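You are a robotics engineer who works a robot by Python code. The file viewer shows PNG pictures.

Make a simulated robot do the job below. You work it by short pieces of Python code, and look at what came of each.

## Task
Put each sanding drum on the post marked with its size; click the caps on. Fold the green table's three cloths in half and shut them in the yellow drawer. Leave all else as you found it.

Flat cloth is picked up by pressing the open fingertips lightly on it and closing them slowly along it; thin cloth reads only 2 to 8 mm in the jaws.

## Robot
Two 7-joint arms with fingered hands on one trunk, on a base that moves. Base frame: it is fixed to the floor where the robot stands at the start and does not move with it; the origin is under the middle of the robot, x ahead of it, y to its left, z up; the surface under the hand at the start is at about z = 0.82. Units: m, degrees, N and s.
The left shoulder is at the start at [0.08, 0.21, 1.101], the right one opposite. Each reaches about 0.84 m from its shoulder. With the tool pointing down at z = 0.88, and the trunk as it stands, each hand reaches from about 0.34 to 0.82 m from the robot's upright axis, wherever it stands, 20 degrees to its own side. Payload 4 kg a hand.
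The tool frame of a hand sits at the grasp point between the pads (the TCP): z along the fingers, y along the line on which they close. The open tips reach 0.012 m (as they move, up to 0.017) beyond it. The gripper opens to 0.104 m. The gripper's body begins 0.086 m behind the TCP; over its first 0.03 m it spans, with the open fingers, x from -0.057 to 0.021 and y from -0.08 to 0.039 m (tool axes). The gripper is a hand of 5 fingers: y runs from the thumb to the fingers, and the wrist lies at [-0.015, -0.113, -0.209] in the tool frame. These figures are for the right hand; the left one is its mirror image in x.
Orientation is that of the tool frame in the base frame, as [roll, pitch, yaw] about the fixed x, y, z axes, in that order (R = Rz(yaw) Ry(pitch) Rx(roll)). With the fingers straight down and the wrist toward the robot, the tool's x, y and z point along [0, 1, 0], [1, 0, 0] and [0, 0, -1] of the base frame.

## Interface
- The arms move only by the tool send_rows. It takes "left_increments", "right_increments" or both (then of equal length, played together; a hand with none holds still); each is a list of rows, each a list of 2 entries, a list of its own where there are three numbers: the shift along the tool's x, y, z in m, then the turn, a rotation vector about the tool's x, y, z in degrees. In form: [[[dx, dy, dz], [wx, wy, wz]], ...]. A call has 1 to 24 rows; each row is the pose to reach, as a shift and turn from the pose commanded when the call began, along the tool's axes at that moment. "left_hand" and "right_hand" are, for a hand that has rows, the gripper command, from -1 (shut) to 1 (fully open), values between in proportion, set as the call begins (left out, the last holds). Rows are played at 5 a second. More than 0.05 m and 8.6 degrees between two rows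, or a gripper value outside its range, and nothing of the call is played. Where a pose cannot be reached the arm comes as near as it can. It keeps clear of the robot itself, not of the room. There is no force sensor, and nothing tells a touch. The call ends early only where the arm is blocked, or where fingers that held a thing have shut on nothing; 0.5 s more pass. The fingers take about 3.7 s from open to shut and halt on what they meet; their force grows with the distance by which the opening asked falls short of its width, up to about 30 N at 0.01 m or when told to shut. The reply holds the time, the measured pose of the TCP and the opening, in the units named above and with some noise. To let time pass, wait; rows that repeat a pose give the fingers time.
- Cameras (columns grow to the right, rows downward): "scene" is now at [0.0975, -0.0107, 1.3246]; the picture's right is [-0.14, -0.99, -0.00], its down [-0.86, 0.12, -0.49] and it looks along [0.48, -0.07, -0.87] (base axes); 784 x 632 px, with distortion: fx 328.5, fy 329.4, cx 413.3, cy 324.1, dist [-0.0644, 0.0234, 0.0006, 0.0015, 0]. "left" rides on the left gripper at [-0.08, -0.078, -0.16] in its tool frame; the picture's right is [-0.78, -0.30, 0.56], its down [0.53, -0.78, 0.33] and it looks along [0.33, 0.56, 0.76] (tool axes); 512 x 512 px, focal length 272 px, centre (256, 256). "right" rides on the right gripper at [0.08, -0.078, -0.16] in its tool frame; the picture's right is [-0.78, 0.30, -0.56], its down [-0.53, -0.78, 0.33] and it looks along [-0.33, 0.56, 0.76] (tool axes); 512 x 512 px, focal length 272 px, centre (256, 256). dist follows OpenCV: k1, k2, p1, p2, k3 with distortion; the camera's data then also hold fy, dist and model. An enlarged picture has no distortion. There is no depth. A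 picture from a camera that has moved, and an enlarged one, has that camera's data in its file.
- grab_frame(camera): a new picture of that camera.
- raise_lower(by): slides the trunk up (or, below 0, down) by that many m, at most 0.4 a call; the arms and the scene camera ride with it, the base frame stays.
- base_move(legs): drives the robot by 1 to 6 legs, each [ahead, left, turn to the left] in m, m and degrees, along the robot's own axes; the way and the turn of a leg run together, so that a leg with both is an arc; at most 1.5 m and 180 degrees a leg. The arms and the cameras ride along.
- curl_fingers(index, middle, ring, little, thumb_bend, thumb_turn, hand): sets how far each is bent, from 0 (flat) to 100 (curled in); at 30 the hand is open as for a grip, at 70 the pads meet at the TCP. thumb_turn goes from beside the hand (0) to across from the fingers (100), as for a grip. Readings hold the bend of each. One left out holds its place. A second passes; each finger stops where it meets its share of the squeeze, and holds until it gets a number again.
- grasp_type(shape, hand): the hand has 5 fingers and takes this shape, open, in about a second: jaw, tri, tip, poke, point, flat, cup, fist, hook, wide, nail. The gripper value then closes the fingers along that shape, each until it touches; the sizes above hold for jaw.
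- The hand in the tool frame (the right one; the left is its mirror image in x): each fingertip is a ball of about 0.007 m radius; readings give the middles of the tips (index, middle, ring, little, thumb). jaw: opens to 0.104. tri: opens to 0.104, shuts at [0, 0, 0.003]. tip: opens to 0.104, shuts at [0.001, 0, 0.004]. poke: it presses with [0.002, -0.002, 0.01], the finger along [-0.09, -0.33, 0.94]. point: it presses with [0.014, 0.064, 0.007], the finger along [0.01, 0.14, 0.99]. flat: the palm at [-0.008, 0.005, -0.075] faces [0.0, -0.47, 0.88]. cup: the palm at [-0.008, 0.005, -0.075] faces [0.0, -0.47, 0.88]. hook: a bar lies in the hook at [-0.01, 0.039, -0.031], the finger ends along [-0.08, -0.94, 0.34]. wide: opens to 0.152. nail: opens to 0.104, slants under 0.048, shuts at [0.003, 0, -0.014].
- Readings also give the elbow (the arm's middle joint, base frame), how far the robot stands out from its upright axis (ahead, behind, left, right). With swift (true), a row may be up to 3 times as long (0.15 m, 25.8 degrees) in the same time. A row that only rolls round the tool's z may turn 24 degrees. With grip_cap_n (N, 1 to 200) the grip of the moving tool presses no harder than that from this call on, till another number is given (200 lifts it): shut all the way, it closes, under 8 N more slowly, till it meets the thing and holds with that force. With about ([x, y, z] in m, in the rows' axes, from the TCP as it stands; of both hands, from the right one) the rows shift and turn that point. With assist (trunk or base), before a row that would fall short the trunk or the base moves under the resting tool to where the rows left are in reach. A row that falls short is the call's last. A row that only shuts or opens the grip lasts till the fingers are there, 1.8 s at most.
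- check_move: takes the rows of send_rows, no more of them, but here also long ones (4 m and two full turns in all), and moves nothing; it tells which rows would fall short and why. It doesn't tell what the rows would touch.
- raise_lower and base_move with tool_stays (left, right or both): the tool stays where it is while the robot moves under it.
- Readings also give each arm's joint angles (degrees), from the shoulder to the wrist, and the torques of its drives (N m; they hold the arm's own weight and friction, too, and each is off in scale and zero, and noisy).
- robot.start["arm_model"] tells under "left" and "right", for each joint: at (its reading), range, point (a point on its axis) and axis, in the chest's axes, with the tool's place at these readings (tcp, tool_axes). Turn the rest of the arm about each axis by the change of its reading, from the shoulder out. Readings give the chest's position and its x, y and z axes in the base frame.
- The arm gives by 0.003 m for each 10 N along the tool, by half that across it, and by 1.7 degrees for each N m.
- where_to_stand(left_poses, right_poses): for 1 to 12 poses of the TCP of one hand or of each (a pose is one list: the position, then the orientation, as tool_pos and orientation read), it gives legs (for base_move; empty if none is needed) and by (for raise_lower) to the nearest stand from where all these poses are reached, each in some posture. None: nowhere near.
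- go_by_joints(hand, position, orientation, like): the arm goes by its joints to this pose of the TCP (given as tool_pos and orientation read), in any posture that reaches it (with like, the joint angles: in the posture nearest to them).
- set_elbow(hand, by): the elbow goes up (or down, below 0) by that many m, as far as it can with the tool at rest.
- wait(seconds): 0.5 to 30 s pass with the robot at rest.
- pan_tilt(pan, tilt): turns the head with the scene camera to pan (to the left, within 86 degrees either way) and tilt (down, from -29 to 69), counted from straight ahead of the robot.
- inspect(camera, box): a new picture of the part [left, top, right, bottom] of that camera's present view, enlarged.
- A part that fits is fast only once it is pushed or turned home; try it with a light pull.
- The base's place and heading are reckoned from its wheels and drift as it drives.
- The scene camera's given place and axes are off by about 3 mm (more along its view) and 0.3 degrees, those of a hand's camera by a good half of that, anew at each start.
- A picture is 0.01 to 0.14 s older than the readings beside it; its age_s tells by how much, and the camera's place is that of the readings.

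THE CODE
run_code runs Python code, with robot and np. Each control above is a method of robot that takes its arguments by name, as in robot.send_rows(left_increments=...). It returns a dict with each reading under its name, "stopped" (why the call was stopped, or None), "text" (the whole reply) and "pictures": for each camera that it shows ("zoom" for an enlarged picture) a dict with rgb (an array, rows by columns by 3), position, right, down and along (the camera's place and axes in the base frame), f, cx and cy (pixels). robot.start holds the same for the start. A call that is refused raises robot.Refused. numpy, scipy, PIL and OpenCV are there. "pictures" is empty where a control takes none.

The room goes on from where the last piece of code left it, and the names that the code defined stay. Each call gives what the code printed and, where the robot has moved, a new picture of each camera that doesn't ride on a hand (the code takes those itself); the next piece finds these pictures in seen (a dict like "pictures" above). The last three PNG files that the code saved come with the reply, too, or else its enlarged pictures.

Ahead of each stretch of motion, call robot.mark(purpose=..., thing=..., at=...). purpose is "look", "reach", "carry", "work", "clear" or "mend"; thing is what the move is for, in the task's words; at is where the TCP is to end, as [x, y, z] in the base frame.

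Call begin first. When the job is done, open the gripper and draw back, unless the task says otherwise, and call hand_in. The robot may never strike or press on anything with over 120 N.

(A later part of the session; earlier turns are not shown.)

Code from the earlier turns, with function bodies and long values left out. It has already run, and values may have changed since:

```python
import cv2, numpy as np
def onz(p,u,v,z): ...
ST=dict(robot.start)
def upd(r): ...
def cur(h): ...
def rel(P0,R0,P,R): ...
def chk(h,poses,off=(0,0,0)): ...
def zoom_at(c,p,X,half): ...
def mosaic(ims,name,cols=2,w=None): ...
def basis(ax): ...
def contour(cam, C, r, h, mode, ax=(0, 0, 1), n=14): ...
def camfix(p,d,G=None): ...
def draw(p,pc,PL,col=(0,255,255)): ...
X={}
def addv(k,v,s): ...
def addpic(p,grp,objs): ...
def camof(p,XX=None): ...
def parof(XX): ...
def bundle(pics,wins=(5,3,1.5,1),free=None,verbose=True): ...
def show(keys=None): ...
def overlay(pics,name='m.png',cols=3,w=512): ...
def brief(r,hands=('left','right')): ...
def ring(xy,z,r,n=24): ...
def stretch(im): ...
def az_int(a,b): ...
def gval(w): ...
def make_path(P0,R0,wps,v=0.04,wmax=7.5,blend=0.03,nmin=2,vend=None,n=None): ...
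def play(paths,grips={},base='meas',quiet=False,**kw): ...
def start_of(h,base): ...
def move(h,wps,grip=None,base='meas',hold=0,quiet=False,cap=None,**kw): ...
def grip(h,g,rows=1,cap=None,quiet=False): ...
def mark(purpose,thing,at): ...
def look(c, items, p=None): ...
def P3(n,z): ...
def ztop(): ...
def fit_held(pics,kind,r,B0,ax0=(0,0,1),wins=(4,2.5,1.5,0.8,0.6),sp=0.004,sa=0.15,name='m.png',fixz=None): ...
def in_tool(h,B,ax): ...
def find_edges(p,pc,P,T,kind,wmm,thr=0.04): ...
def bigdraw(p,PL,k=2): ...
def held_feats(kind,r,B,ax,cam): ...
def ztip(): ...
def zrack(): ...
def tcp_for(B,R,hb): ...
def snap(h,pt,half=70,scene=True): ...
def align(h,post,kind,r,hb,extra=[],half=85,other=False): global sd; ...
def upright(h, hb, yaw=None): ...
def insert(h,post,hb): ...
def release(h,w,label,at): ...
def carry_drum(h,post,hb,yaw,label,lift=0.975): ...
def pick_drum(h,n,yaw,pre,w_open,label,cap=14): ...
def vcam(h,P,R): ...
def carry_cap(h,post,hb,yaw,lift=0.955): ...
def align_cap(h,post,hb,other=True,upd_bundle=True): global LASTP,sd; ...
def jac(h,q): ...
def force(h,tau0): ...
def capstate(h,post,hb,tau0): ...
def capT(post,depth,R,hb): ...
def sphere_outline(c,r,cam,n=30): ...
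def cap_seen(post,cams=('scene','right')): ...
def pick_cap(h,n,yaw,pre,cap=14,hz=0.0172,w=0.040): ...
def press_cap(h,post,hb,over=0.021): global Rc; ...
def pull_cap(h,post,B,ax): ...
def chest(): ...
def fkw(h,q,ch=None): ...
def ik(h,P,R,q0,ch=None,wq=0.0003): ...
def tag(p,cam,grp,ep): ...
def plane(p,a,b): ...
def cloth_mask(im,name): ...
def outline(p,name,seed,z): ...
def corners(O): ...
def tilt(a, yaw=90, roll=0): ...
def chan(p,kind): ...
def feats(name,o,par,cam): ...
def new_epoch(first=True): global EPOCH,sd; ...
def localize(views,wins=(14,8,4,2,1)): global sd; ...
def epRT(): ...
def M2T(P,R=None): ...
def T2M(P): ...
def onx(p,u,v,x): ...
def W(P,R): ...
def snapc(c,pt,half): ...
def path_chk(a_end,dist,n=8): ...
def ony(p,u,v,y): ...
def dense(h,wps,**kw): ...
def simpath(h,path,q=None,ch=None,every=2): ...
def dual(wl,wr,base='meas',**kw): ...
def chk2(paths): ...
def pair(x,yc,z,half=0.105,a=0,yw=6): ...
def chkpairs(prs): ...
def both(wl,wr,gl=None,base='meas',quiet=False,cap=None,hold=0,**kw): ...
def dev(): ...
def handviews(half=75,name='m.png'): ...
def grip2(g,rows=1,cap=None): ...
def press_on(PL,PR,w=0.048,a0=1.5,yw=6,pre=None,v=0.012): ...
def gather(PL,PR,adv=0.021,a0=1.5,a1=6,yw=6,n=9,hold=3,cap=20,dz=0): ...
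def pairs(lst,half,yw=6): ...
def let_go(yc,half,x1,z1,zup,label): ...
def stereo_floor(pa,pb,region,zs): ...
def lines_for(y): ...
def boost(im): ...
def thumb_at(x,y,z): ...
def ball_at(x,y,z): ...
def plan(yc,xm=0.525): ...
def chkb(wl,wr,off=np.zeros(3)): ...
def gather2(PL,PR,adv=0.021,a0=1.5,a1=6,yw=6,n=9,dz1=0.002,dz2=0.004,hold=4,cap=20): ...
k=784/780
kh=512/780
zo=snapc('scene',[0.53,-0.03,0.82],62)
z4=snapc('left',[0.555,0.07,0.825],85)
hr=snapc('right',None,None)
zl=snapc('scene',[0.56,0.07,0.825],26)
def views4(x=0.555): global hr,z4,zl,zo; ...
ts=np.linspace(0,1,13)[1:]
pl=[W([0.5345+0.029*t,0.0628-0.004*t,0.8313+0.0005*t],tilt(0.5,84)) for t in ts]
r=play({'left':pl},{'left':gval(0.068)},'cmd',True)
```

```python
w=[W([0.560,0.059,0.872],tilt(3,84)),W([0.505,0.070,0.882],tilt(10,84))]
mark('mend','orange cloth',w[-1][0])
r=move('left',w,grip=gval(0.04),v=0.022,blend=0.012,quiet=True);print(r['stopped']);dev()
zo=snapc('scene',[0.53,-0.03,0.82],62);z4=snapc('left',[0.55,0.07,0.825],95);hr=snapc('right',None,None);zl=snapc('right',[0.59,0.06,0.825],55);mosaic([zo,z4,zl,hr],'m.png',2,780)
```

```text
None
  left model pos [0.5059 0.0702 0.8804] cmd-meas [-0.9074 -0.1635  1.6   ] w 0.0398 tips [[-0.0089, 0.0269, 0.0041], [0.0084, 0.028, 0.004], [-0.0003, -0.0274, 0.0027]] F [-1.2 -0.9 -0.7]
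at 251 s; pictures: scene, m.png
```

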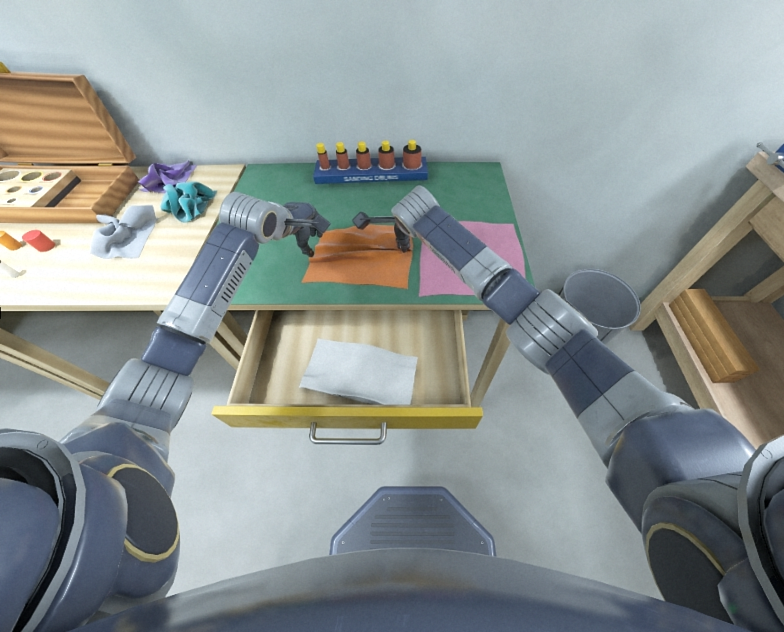

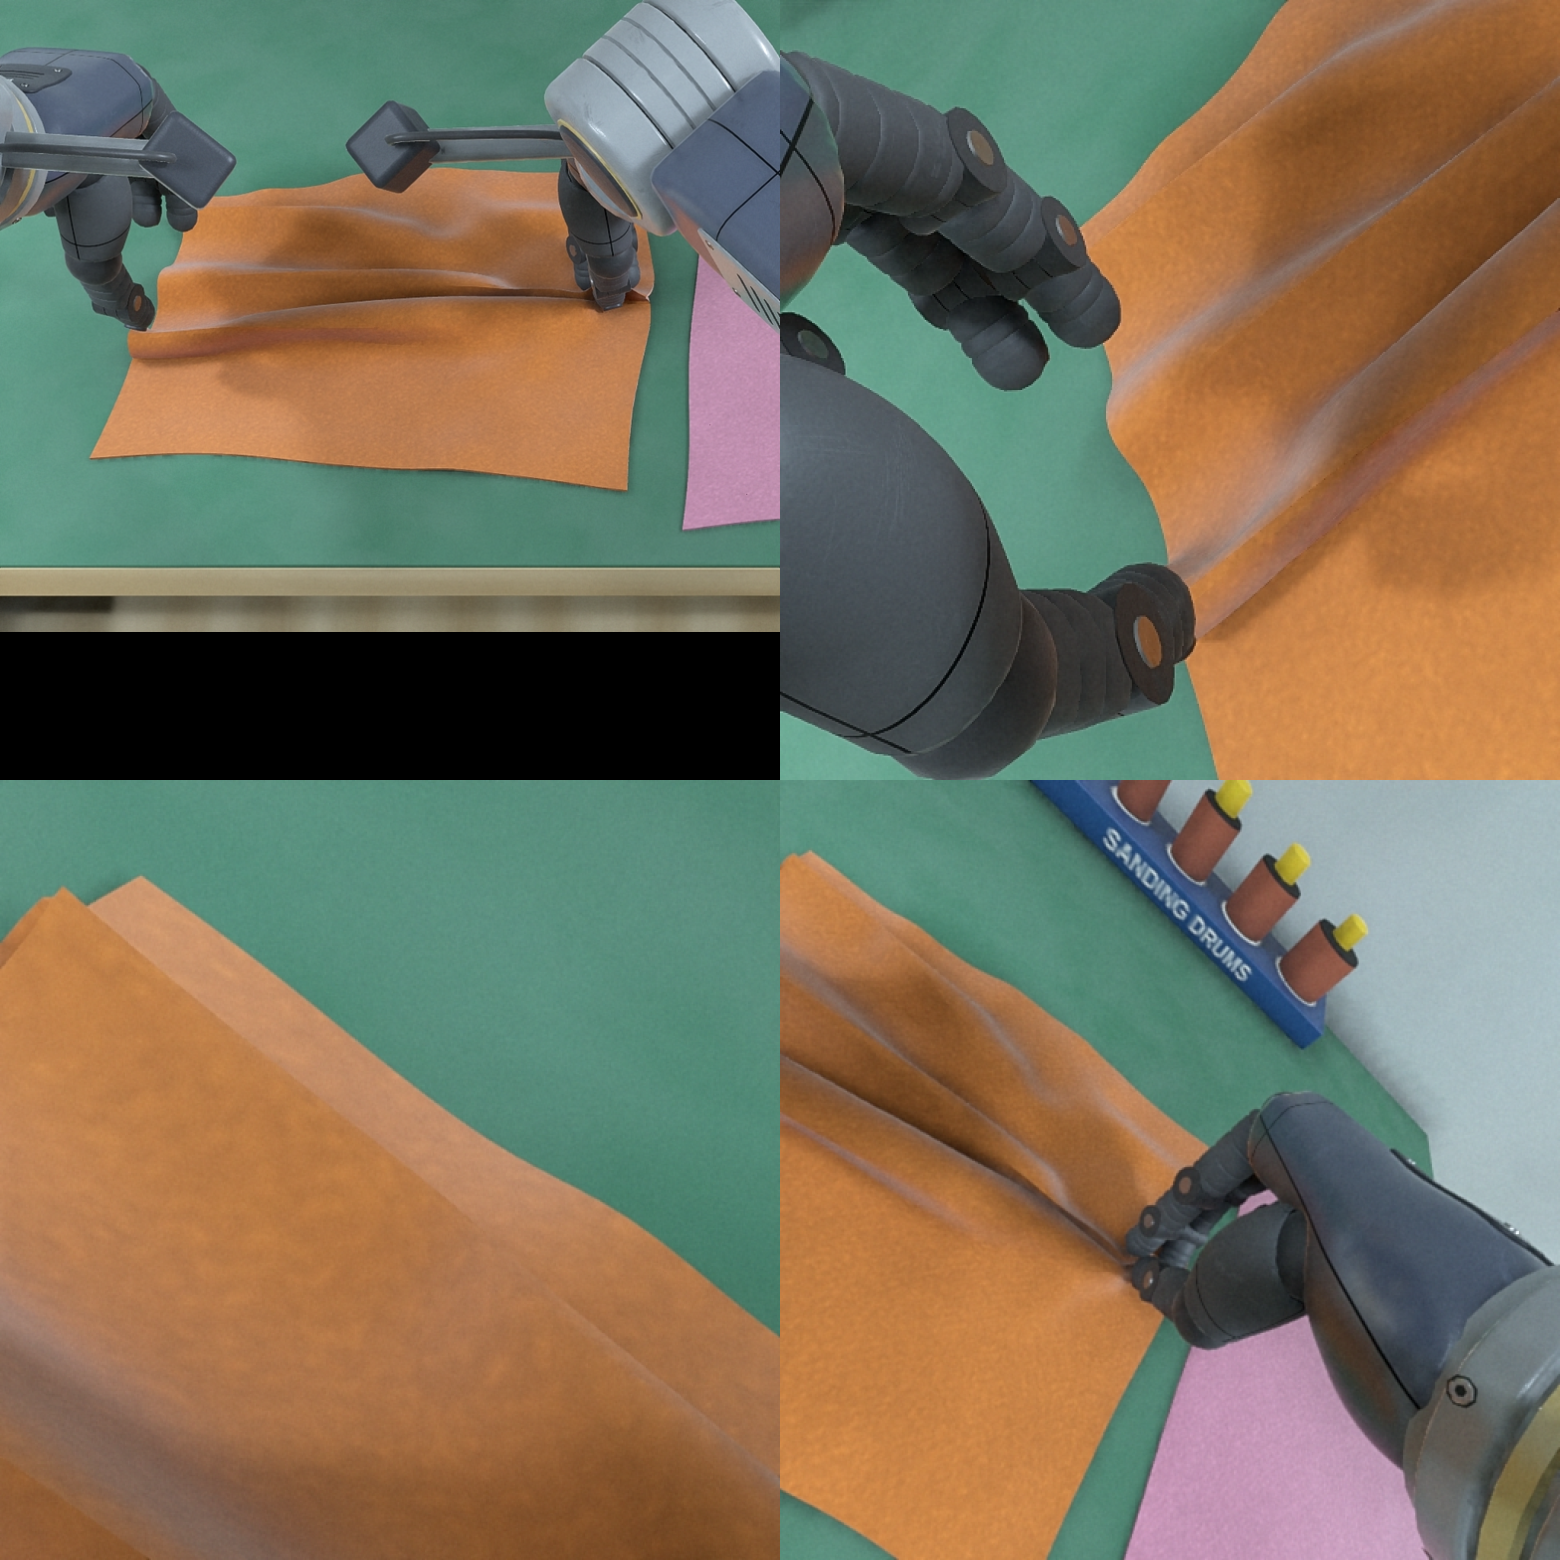

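```python
Rl=tilt(10,84);THl=np.array(ST['left_fingertips'][4])
def lball(x,y,z,R=None):
    R=Rl if R is None else R
    return W(np.array([x,y,z])-R@THl,R)
w=[lball(0.446,0.084,0.846),lball(0.445,0.084,0.8278)]
mark('mend','orange cloth',lball(0.403,0.077,0.828)[0])
p1=make_path(*cur('left'),w,v=0.018,blend=0.008)
p2=make_path(*w[-1],[lball(0.403,0.077,0.8283)],v=0.007)
p3=make_path(*p2[-1],[lball(0.404,0.077,0.848),W([0.50,0.062,0.862],tilt(3,84))],v=0.024,blend=0.008)
r=play({'left':p1+p2+p3},{},'meas',True);print(r['stopped'],len(p1+p2+p3));dev()
zo=snapc('scene',[0.53,-0.03,0.82],62);z4=snapc('left',[0.53,0.07,0.825],110);hr=snapc('right',None,None);zl=snapc('scene',[0.50,0.07,0.825],40);mosaic([zo,z4,zl,hr],'m.png',2,780)
```

```text
None 20
  left model pos [0.4998 0.0614 0.862 ] cmd-meas [0.2502 0.5631 0.    ] w 0.0403 tips [[-0.0089, 0.0269, 0.0041], [0.0084, 0.028, 0.004], [-0.0003, -0.0274, 0.0027]] F [-0.7 -0.5  0.1]
at 256 s; pictures: scene, m.png
```

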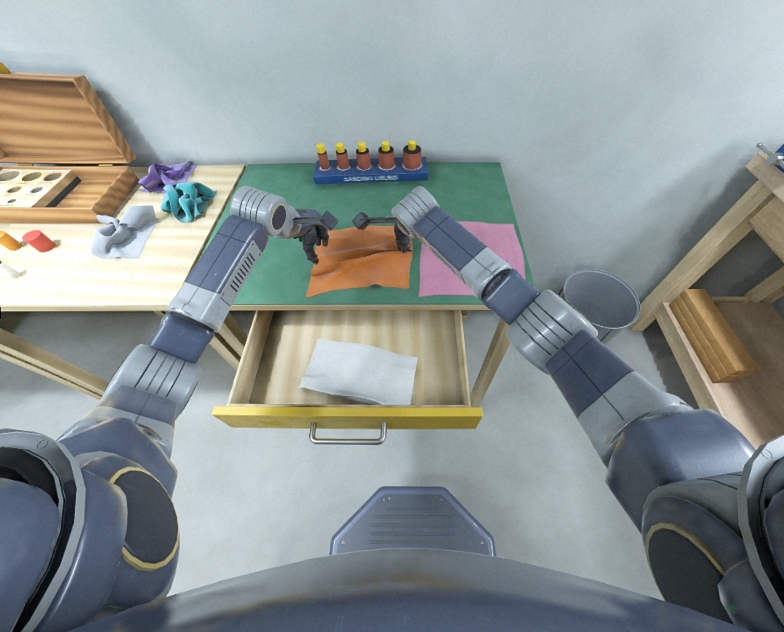

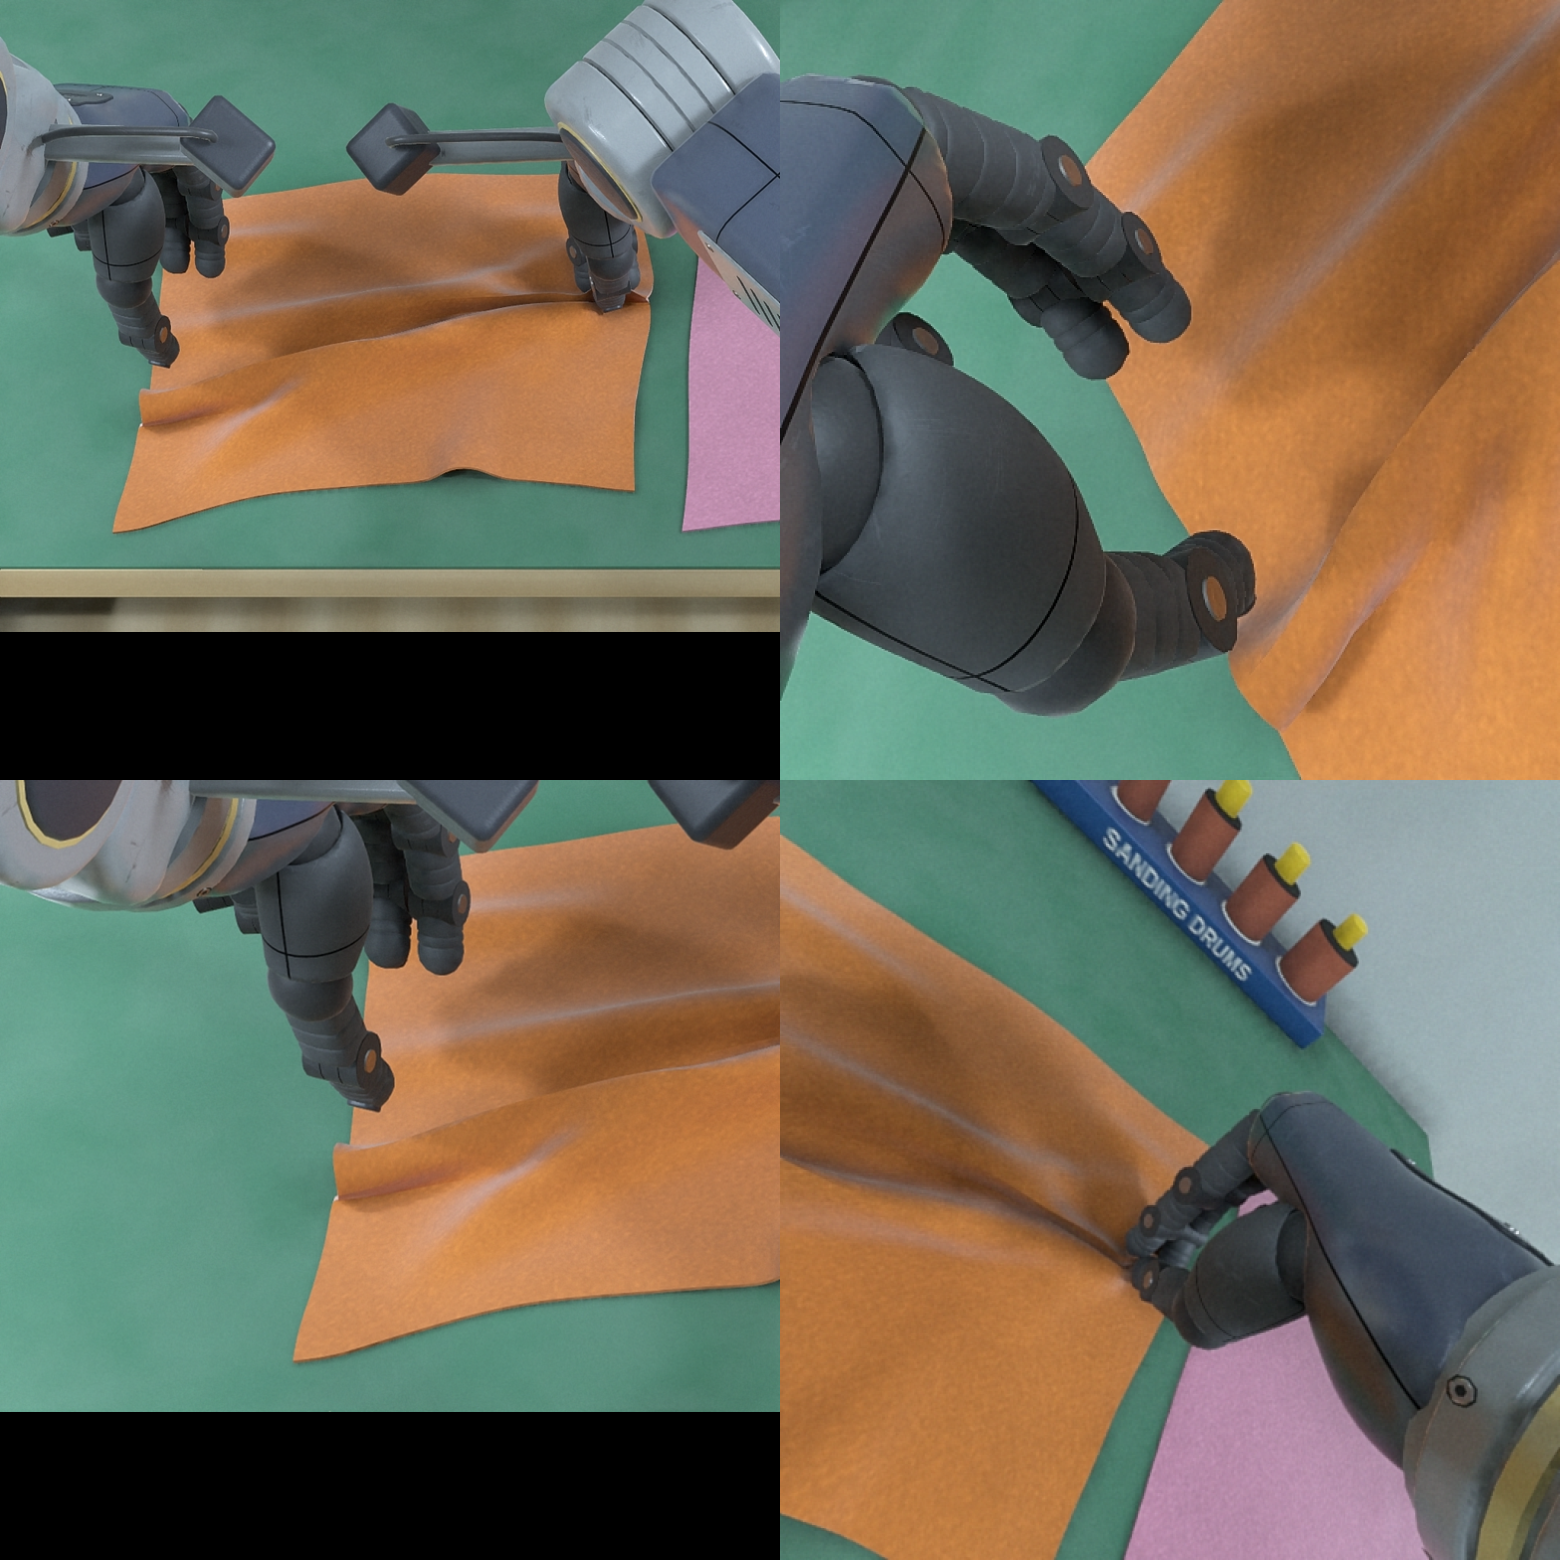

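```python
print('nl',onz(camof(zo),112*k,532*k,0.8222))
for u,v in[(463,856),(600,840),(770,818)]: print('far sc',onz(camof(zl),u*k,(v-780)*k,0.8222))
for u,v in[(370,965),(362,1030),(351,1140),(335,1198),(293,1360)]: print('left sc',onz(camof(zl),u*k,(v-780)*k,0.8222))
for u,v in[(1085,165),(1150,88),(1220,2),(1105,382),(1135,440),(1165,500),(1190,537),(1228,660),(1280,733)]: print('lc',(u,v),onz(camof(z4),(u-780)*kh,v*kh,0.8222))
zf=snapc('right',[0.60,0.05,0.822],50);mosaic([zf],'m.png',1,780)
```

```text
nl [0.392  0.084  0.8222]
far sc [0.6111 0.0659 0.8222]
far sc [0.6194 0.02   0.8222]
far sc [ 0.631  -0.0376  0.8222]
left sc [0.5577 0.0888 0.8222]
left sc [0.5277 0.0864 0.8222]
left sc [0.4795 0.0817 0.8222]
left sc [0.4554 0.0825 0.8222]
left sc [0.3921 0.0838 0.8222]
lc (1085, 165) [0.6119 0.0642 0.8222]
lc (1150, 88) [0.6185 0.0349 0.8222]
lc (1220, 2) [0.6264 0.0037 0.8222]
lc (1105, 382) [0.5446 0.0864 0.8222]
lc (1135, 440) [0.525  0.085  0.8222]
lc (1165, 500) [0.5068 0.084  0.8222]
lc (1190, 537) [0.4955 0.0819 0.8222]
lc (1228, 660) [0.4677 0.0854 0.8222]
lc (1280, 733) [0.4501 0.0811 0.8222]
at 256 s; pictures: m.png
```

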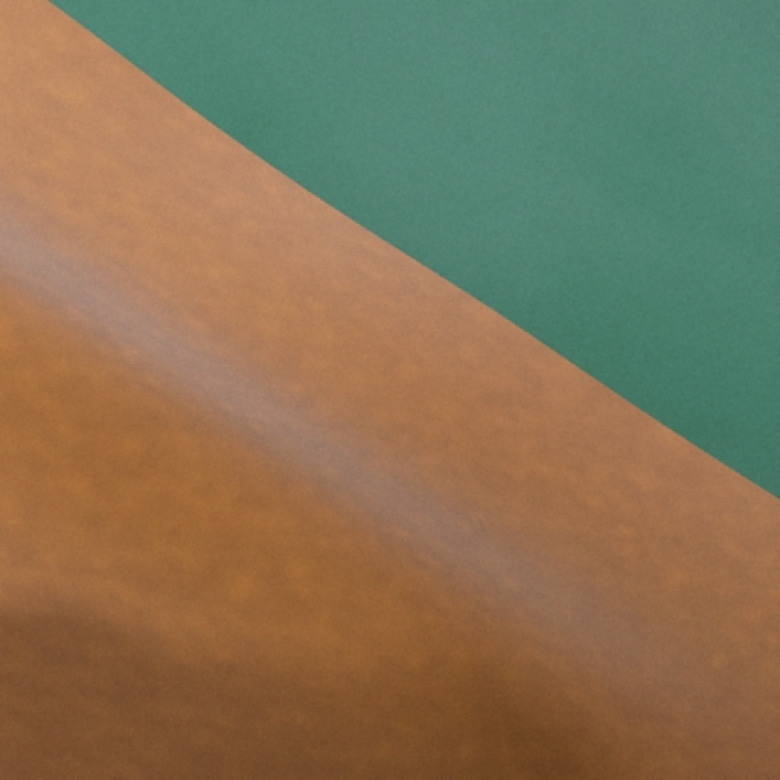

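```python
PL=np.array([0.499,0.060,0.8312])
mark('reach','orange cloth',M2T(PL))
r=move('left',[W(PL+[0,0,0.010],tilt(1.3,84)),W(PL,tilt(1.3,84))],grip=gval(0.033),v=0.010,blend=0.004,quiet=True);print(r['stopped']);dev()
mark('work','orange cloth',M2T(PL))
pl=[W(PL+[-0.001*t,-0.001*t,0],tilt(1.3+0.4*t,84)) for t in np.linspace(0,1,4)[1:]]
r=play({'left':pl},{'left':gval(0.021)},'cmd',True);print(r['stopped']);dev()
def views4(x=0.50):
    global zo,z4,hr,zl
    zo=snapc('scene',[0.53,-0.03,0.82],62);z4=snapc('left',[x,0.06,0.825],75);hr=snapc('right',None,None);zl=snapc('scene',[x,0.06,0.825],26);mosaic([zo,z4,zl,hr],'m.png',2,780)
views4()
```

```text
None
  left model pos [0.4995 0.0596 0.8339] cmd-meas [-0.4604  0.3684 -2.7   ] w 0.033 tips [[-0.0092, 0.0232, 0.0046], [0.0093, 0.024, 0.0042], [0.0008, -0.0235, 0.0031]] F [ 1.9 -1.  -4.7]
STOPPED stopped in row 3 (left hand): the held thing left the tool; the commanded pose is now the measured one
stopped in row 3 (left hand): the held thing left the tool; the commanded pose is now the measured one
at 259 s; pictures: scene, m.png
```

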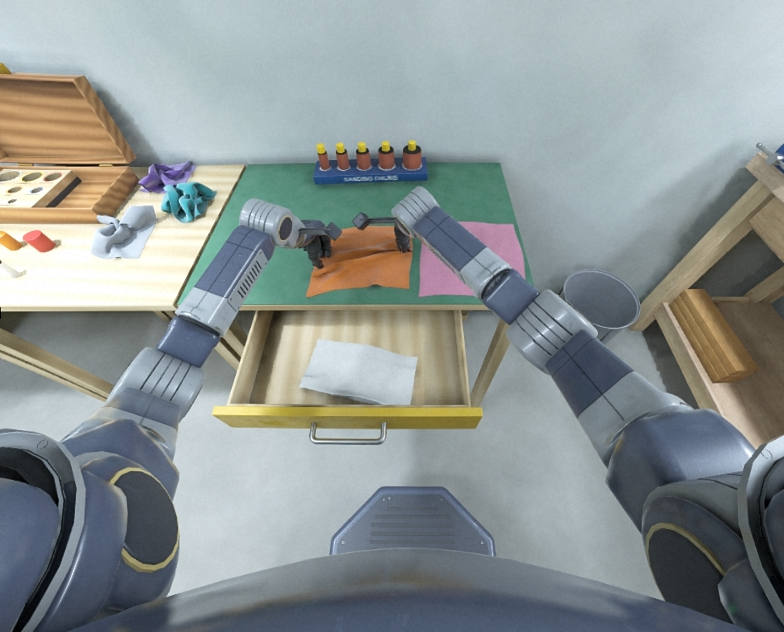

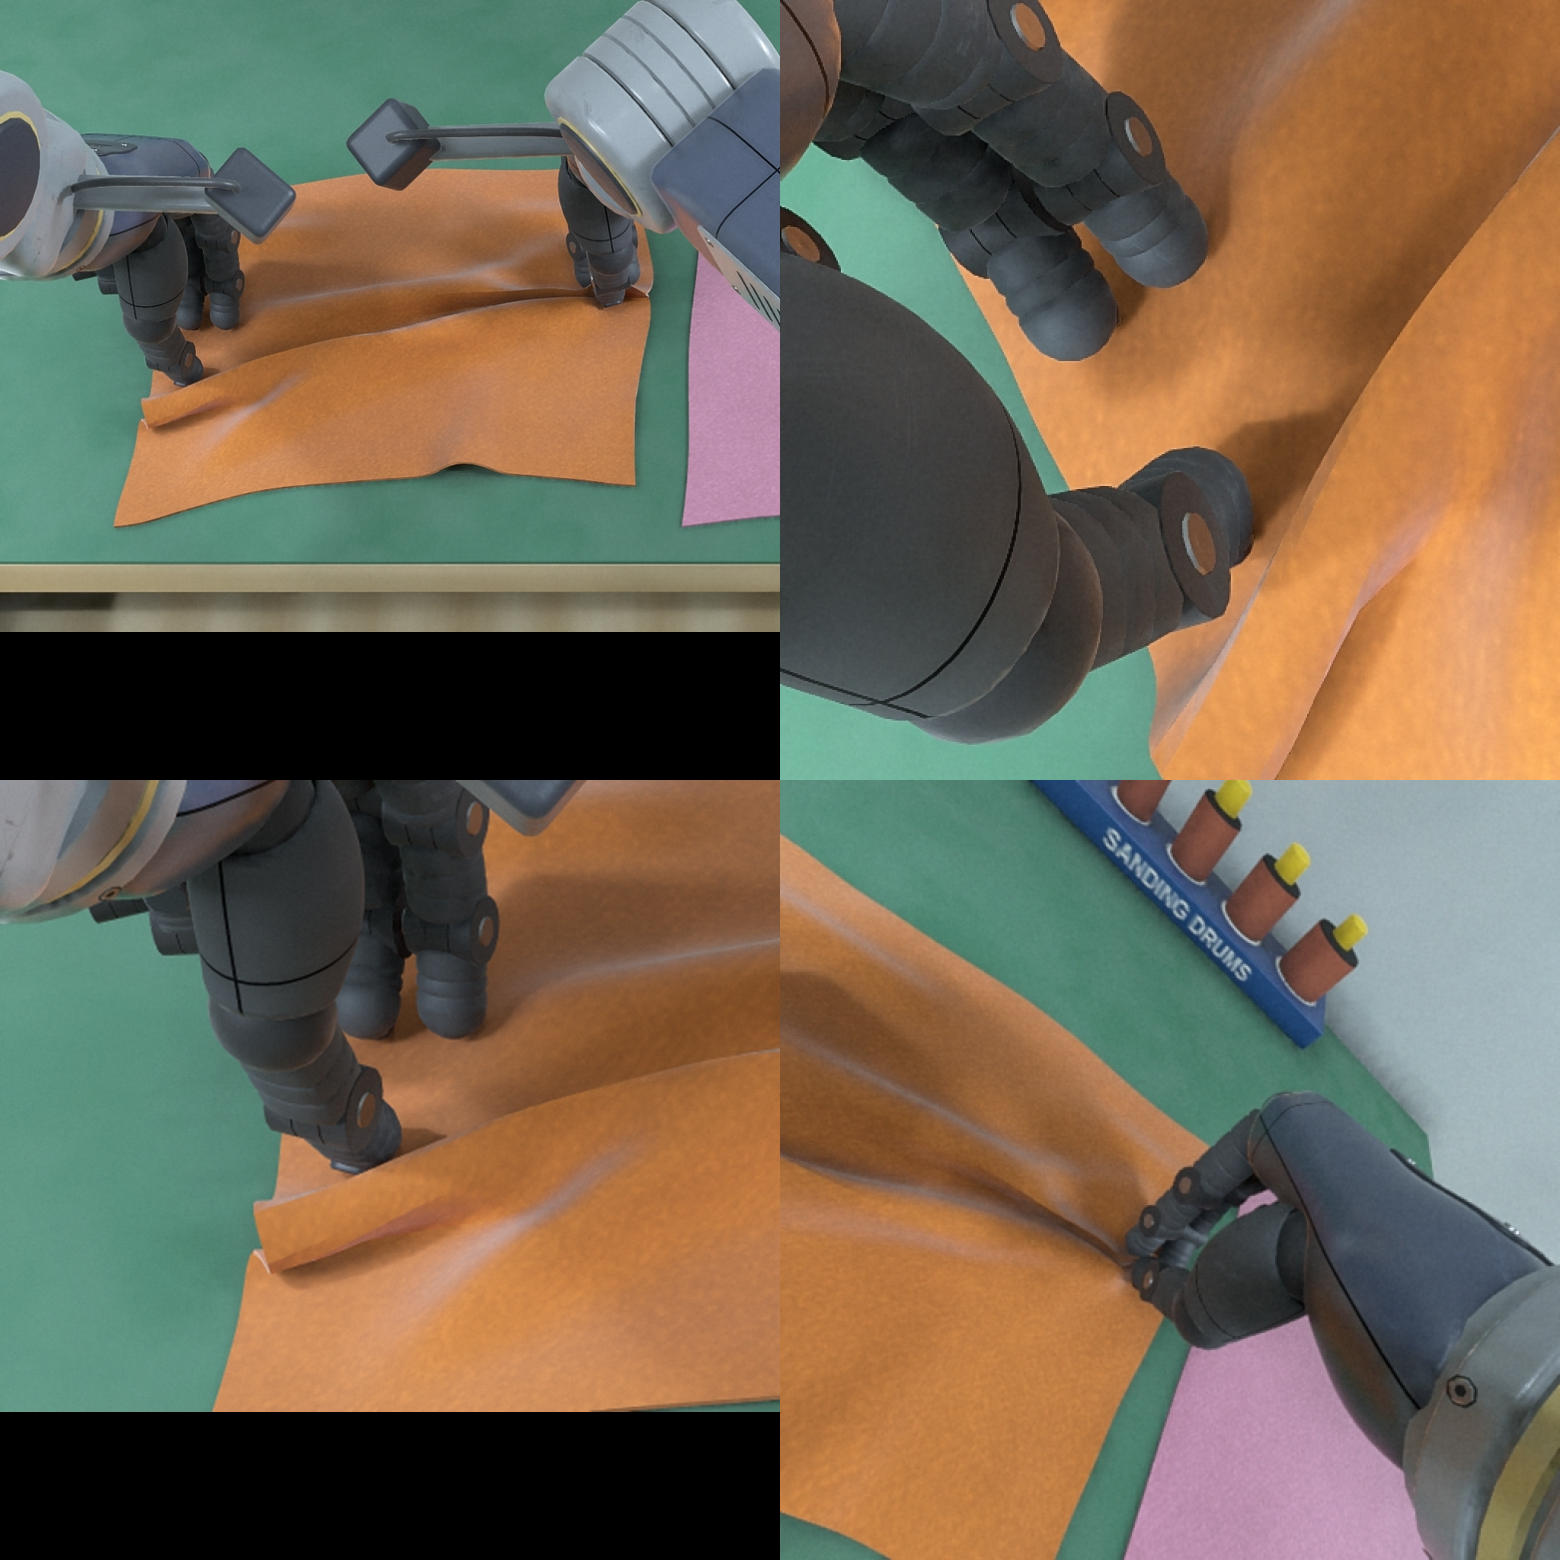

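```python
def tipsw(h):
    P,R=cur(h);return np.array([T2M(P+R@np.array(ST[h+'_fingertips'][i])) for i in(0,1,4)])
print(tipsw('left'),T2M(cur('left')[0]),ST['left_orientation'],ST['left_grip_width'],ST['left_fingertips'],ST['left_bend'])
print(tipsw('right'))
for u,v in[(290,186),(345,176)]: print('far',onz(camof(zo),u*k,v*k,0.8222))
print('nl',onz(camof(zo),114*k,526*k,0.8222))
print(X['ep5'])
```

```text
[[0.518  0.0473 0.829 ]
 [0.5169 0.0651 0.8296]
 [0.4821 0.0607 0.83  ]] [0.4987 0.0591 0.8337] [178.4, 0.3, 83.6] 0.0216 [[-0.0097, 0.0203, 0.0053], [0.0079, 0.0174, 0.0045], [0.0246, -0.0084, -0.0546], [0.0359, -0.0079, -0.062], [-0.0002, -0.0167, 0.0032]] [59.0, 62.0, 95.0, 96.0, 62.0, 100.0]
[[ 0.5419 -0.126   0.8332]
 [ 0.5432 -0.1446  0.8322]
 [ 0.5311 -0.1361  0.8327]]
far [0.6181 0.0329 0.8222]
far [0.6261 0.005  0.8222]
nl [0.3925 0.0834 0.8222]
[ 0.0004 -0.003   0.0001  0.0003  0.0012  0.0053]
at 259 s; pictures: none, as the robot has not moved
```

```python
PL=np.array([0.491,0.0605,0.8322])
P0=T2M(cur('left')[0])
zs=[0.838,0.845,0.852,0.856,0.858,0.858,0.858,0.857,0.855,0.851,0.846,0.841,0.837,0.834,0.8322]
pl=[W([P0[0]+(PL[0]-P0[0])*min(1,(i+1)/10),PL[1],z],tilt(1.0-0.8*min(1,(i+1)/10),84)) for i,z in enumerate(zs)]
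mark('mend','orange cloth',pl[-1][0])
r=play({'left':pl},{'left':gval(0.086)},'meas',True);print(r['stopped']);dev();print(tipsw('left'))
def views4(x=0.49,hh=100,hs=34):
    global zo,z4,hr,zl
    zo=snapc('scene',[0.53,-0.03,0.82],62);z4=snapc('left',[x,0.06,0.825],hh);hr=snapc('right',None,None);zl=snapc('scene',[x,0.06,0.825],hs);mosaic([zo,z4,zl,hr],'m.png',2,780)
views4()
```

```text
None
  left model pos [0.4909 0.0608 0.8333] cmd-meas [ 0.1423 -0.2891 -1.1   ] w 0.0868 tips [[-0.0089, 0.0508, 0.0035], [0.0092, 0.049, 0.004], [0.0004, -0.0525, 0.002]] F [ 0.5 -1.8 -3.9]
[[0.5405 0.0466 0.8301]
 [0.5406 0.0648 0.8296]
 [0.4387 0.0667 0.831 ]]
at 263 s; pictures: scene, m.png
```

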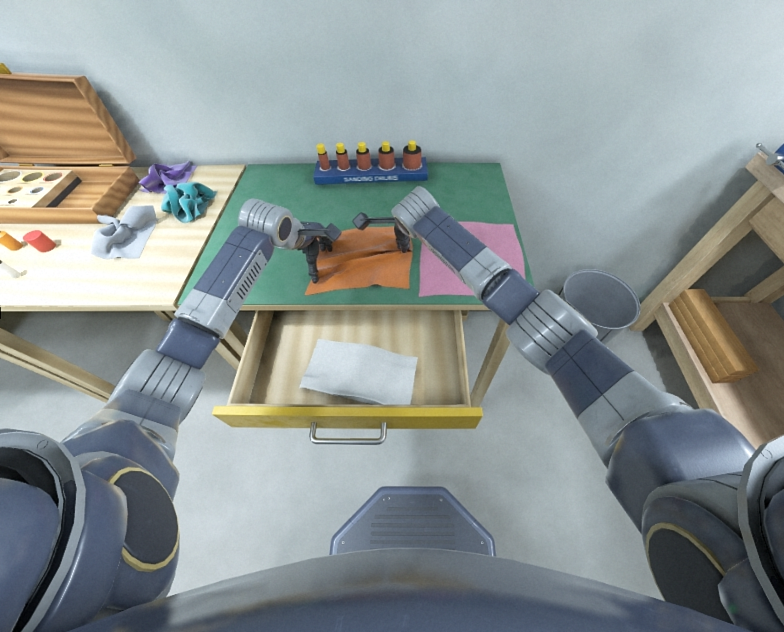

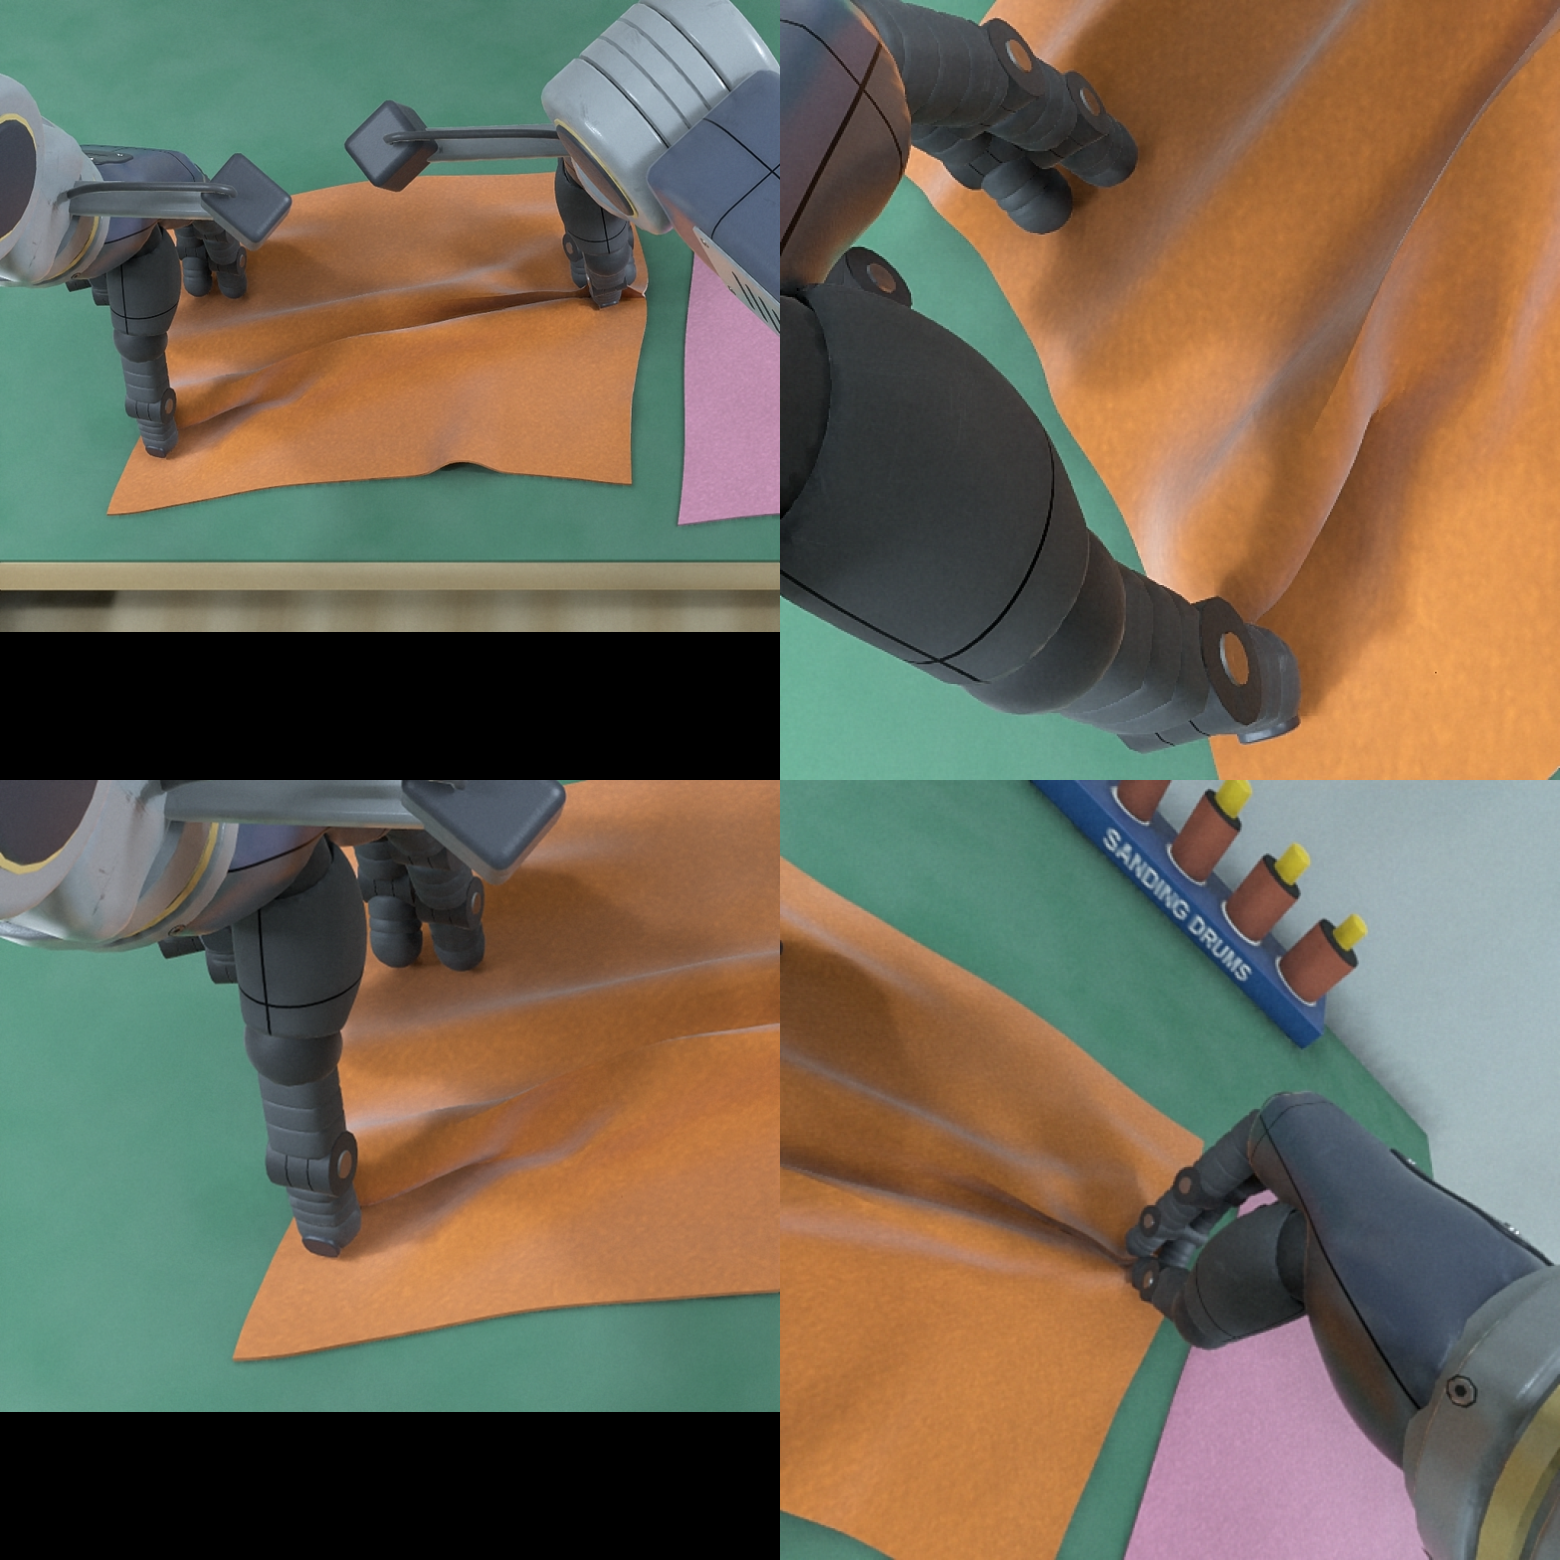

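```python
print('nl',onz(camof(zo),107*k,514*k,0.8222),'nr',onz(camof(zo),631*k,484*k,0.8222))
for u,v in[(290,190),(345,182),(450,174),(550,173)]: print('far',onz(camof(zo),u*k,v*k,0.8222))
print('fr',onz(camof(hr),(1202-780)*kh,(1142-780)*kh,0.8222))
for u,v in[(905,180),(975,250),(1045,385),(1090,460),(1135,545),(1210,738),(1255,622),(1375,412)]: print('lc',(u,v),onz(camof(z4),(u-780)*kh,v*kh,0.8222))
print(tipsw('right'),ST['right_fingertips'],ST['right_bend'],T2M(cur('right')[0]))
hl=snapc('left',None,None);zr=snapc('scene',[0.54,-0.14,0.825],20);z3=snapc('right',[0.537,-0.135,0.825],36);zf=snapc('right',[0.58,0.05,0.822],60)
mosaic([hl,zf,zr,z3],'m.png',2,780)
```

```text
nl [0.3984 0.0875 0.8222] nr [ 0.4167 -0.1488  0.8222]
far [0.6157 0.0318 0.8222]
far [0.6221 0.0037 0.8222]
far [ 0.6286 -0.0512  0.8222]
far [ 0.6296 -0.1041  0.8222]
fr [ 0.6351 -0.1384  0.8222]
lc (905, 180) [0.5787 0.0989 0.8222]
lc (975, 250) [0.5471 0.0879 0.8222]
lc (1045, 385) [0.5079 0.0844 0.8222]
lc (1090, 460) [0.4886 0.0815 0.8222]
lc (1135, 545) [0.4698 0.0798 0.8222]
lc (1210, 738) [0.4362 0.0809 0.8222]
lc (1255, 622) [0.4475 0.0649 0.8222]
lc (1375, 412) [0.4651 0.0292 0.8222]
[[ 0.5416 -0.1259  0.8333]
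 [ 0.5429 -0.1445  0.8323]
 [ 0.5308 -0.136   0.8328]] [[0.0099, -0.0034, 0.0015], [-0.0087, -0.0041, 0.0025], [-0.0247, -0.0039, -0.0657], [-0.0374, -0.0059, -0.0704], [0.001, -0.0151, 0.0009]] [72.0, 73.0, 100.0, 100.0, 62.0, 100.0] [ 0.5458 -0.1354  0.8352]
at 263 s; pictures: m.png
```

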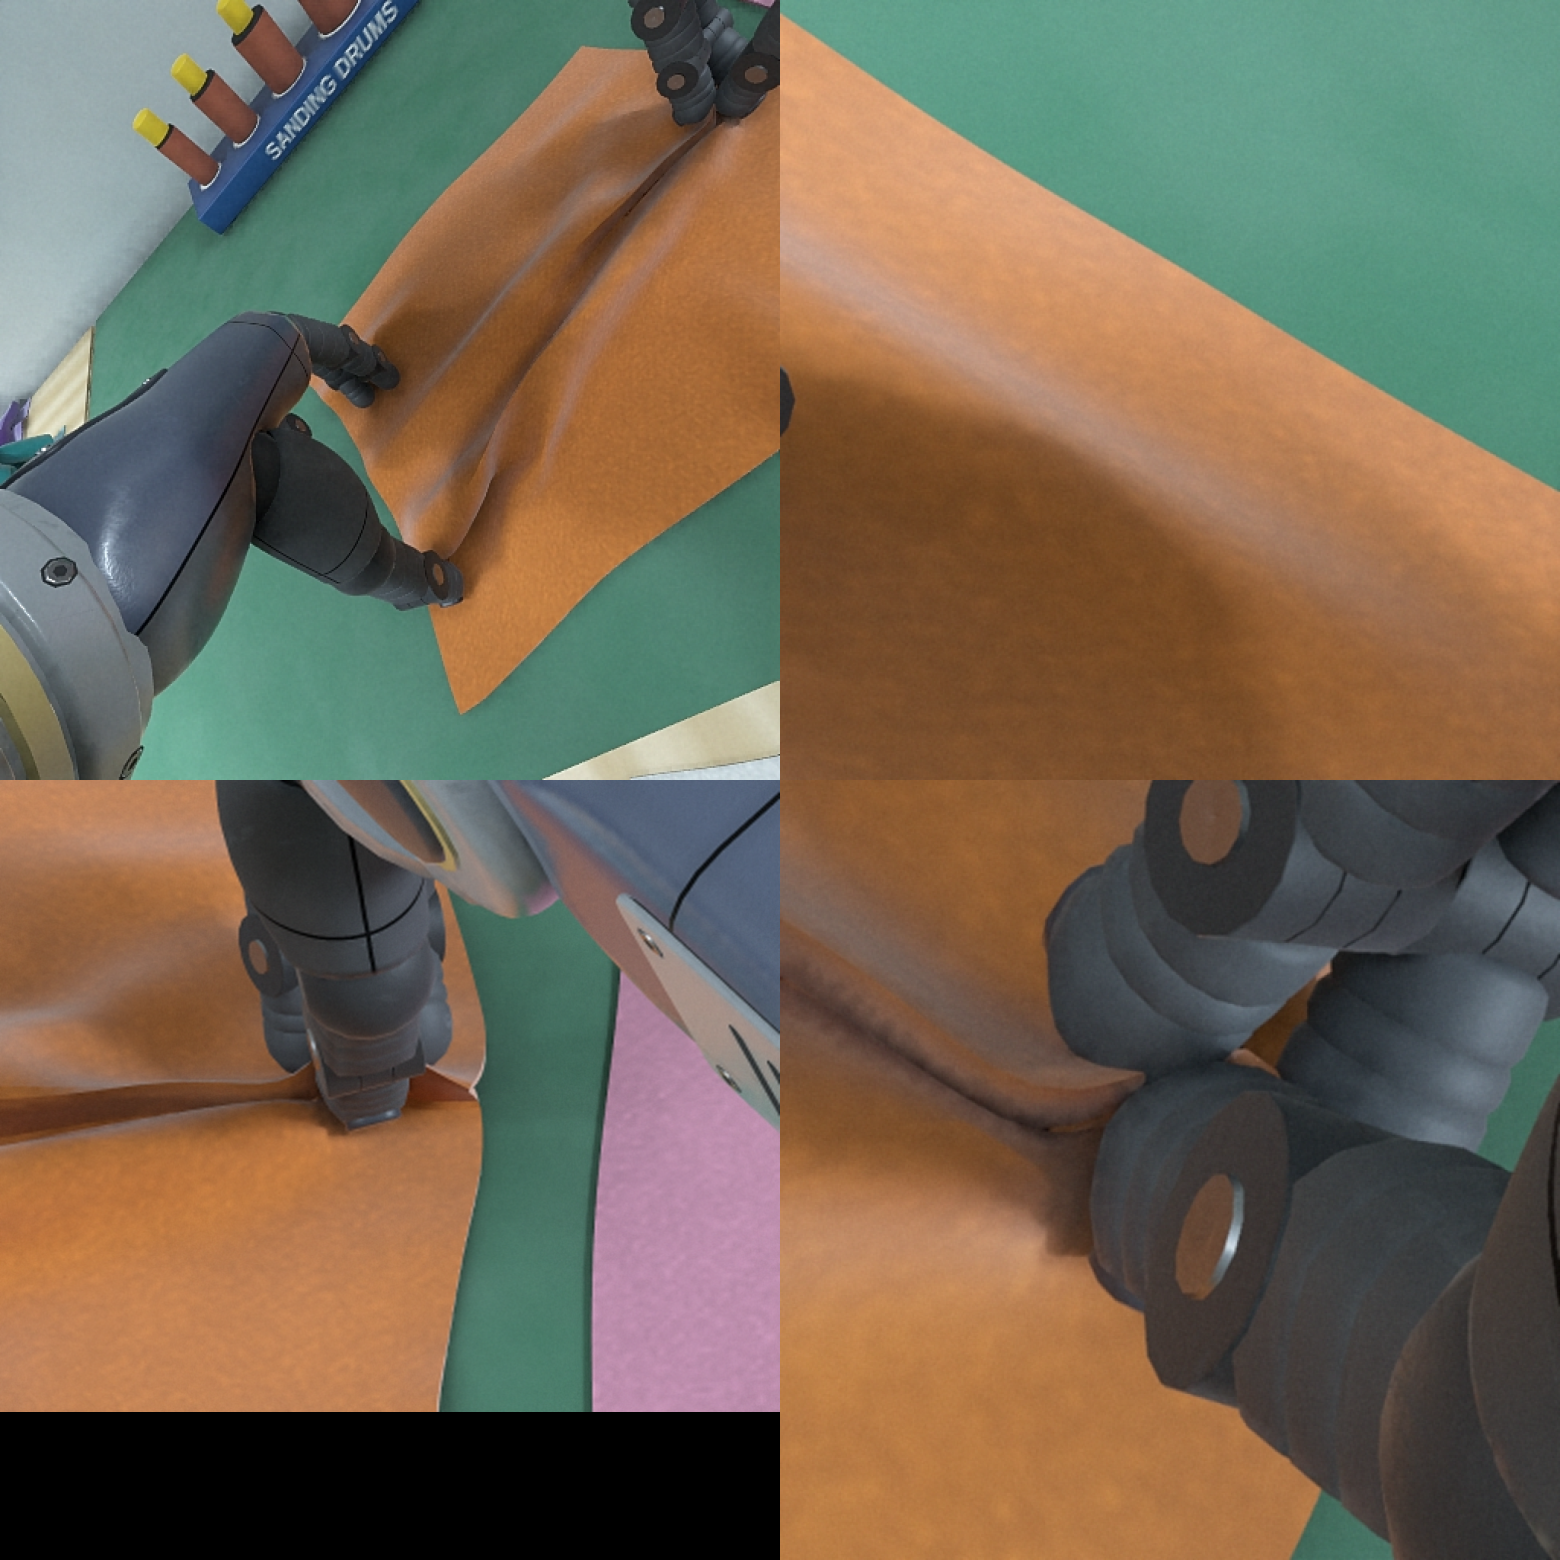

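```python
pl=[W(PL+[0.019*t,0.0,-0.0004*t],tilt(0.2-0.4*t,84)) for t in np.linspace(0,1,8)[1:]]
mark('work','orange cloth',pl[-1][0])
r=play({'left':pl},{'left':gval(0.050)},'cmd',True);print(r['stopped']);dev();print(tipsw('left'))
views4(0.51,90,30)
```

```text
None
  left model pos [0.5112 0.0606 0.8324] cmd-meas [-1.1579 -0.0899 -0.6   ] w 0.0325 tips [[-0.0096, 0.0214, 0.0026], [0.0088, 0.02, 0.0034], [-0.0015, -0.0178, 0.0013]] F [-3.3  0.2 -1.9]
[[0.5314 0.0488 0.8299]
 [0.532  0.0672 0.8291]
 [0.4933 0.061  0.831 ]]
at 265 s; pictures: scene, m.png
```

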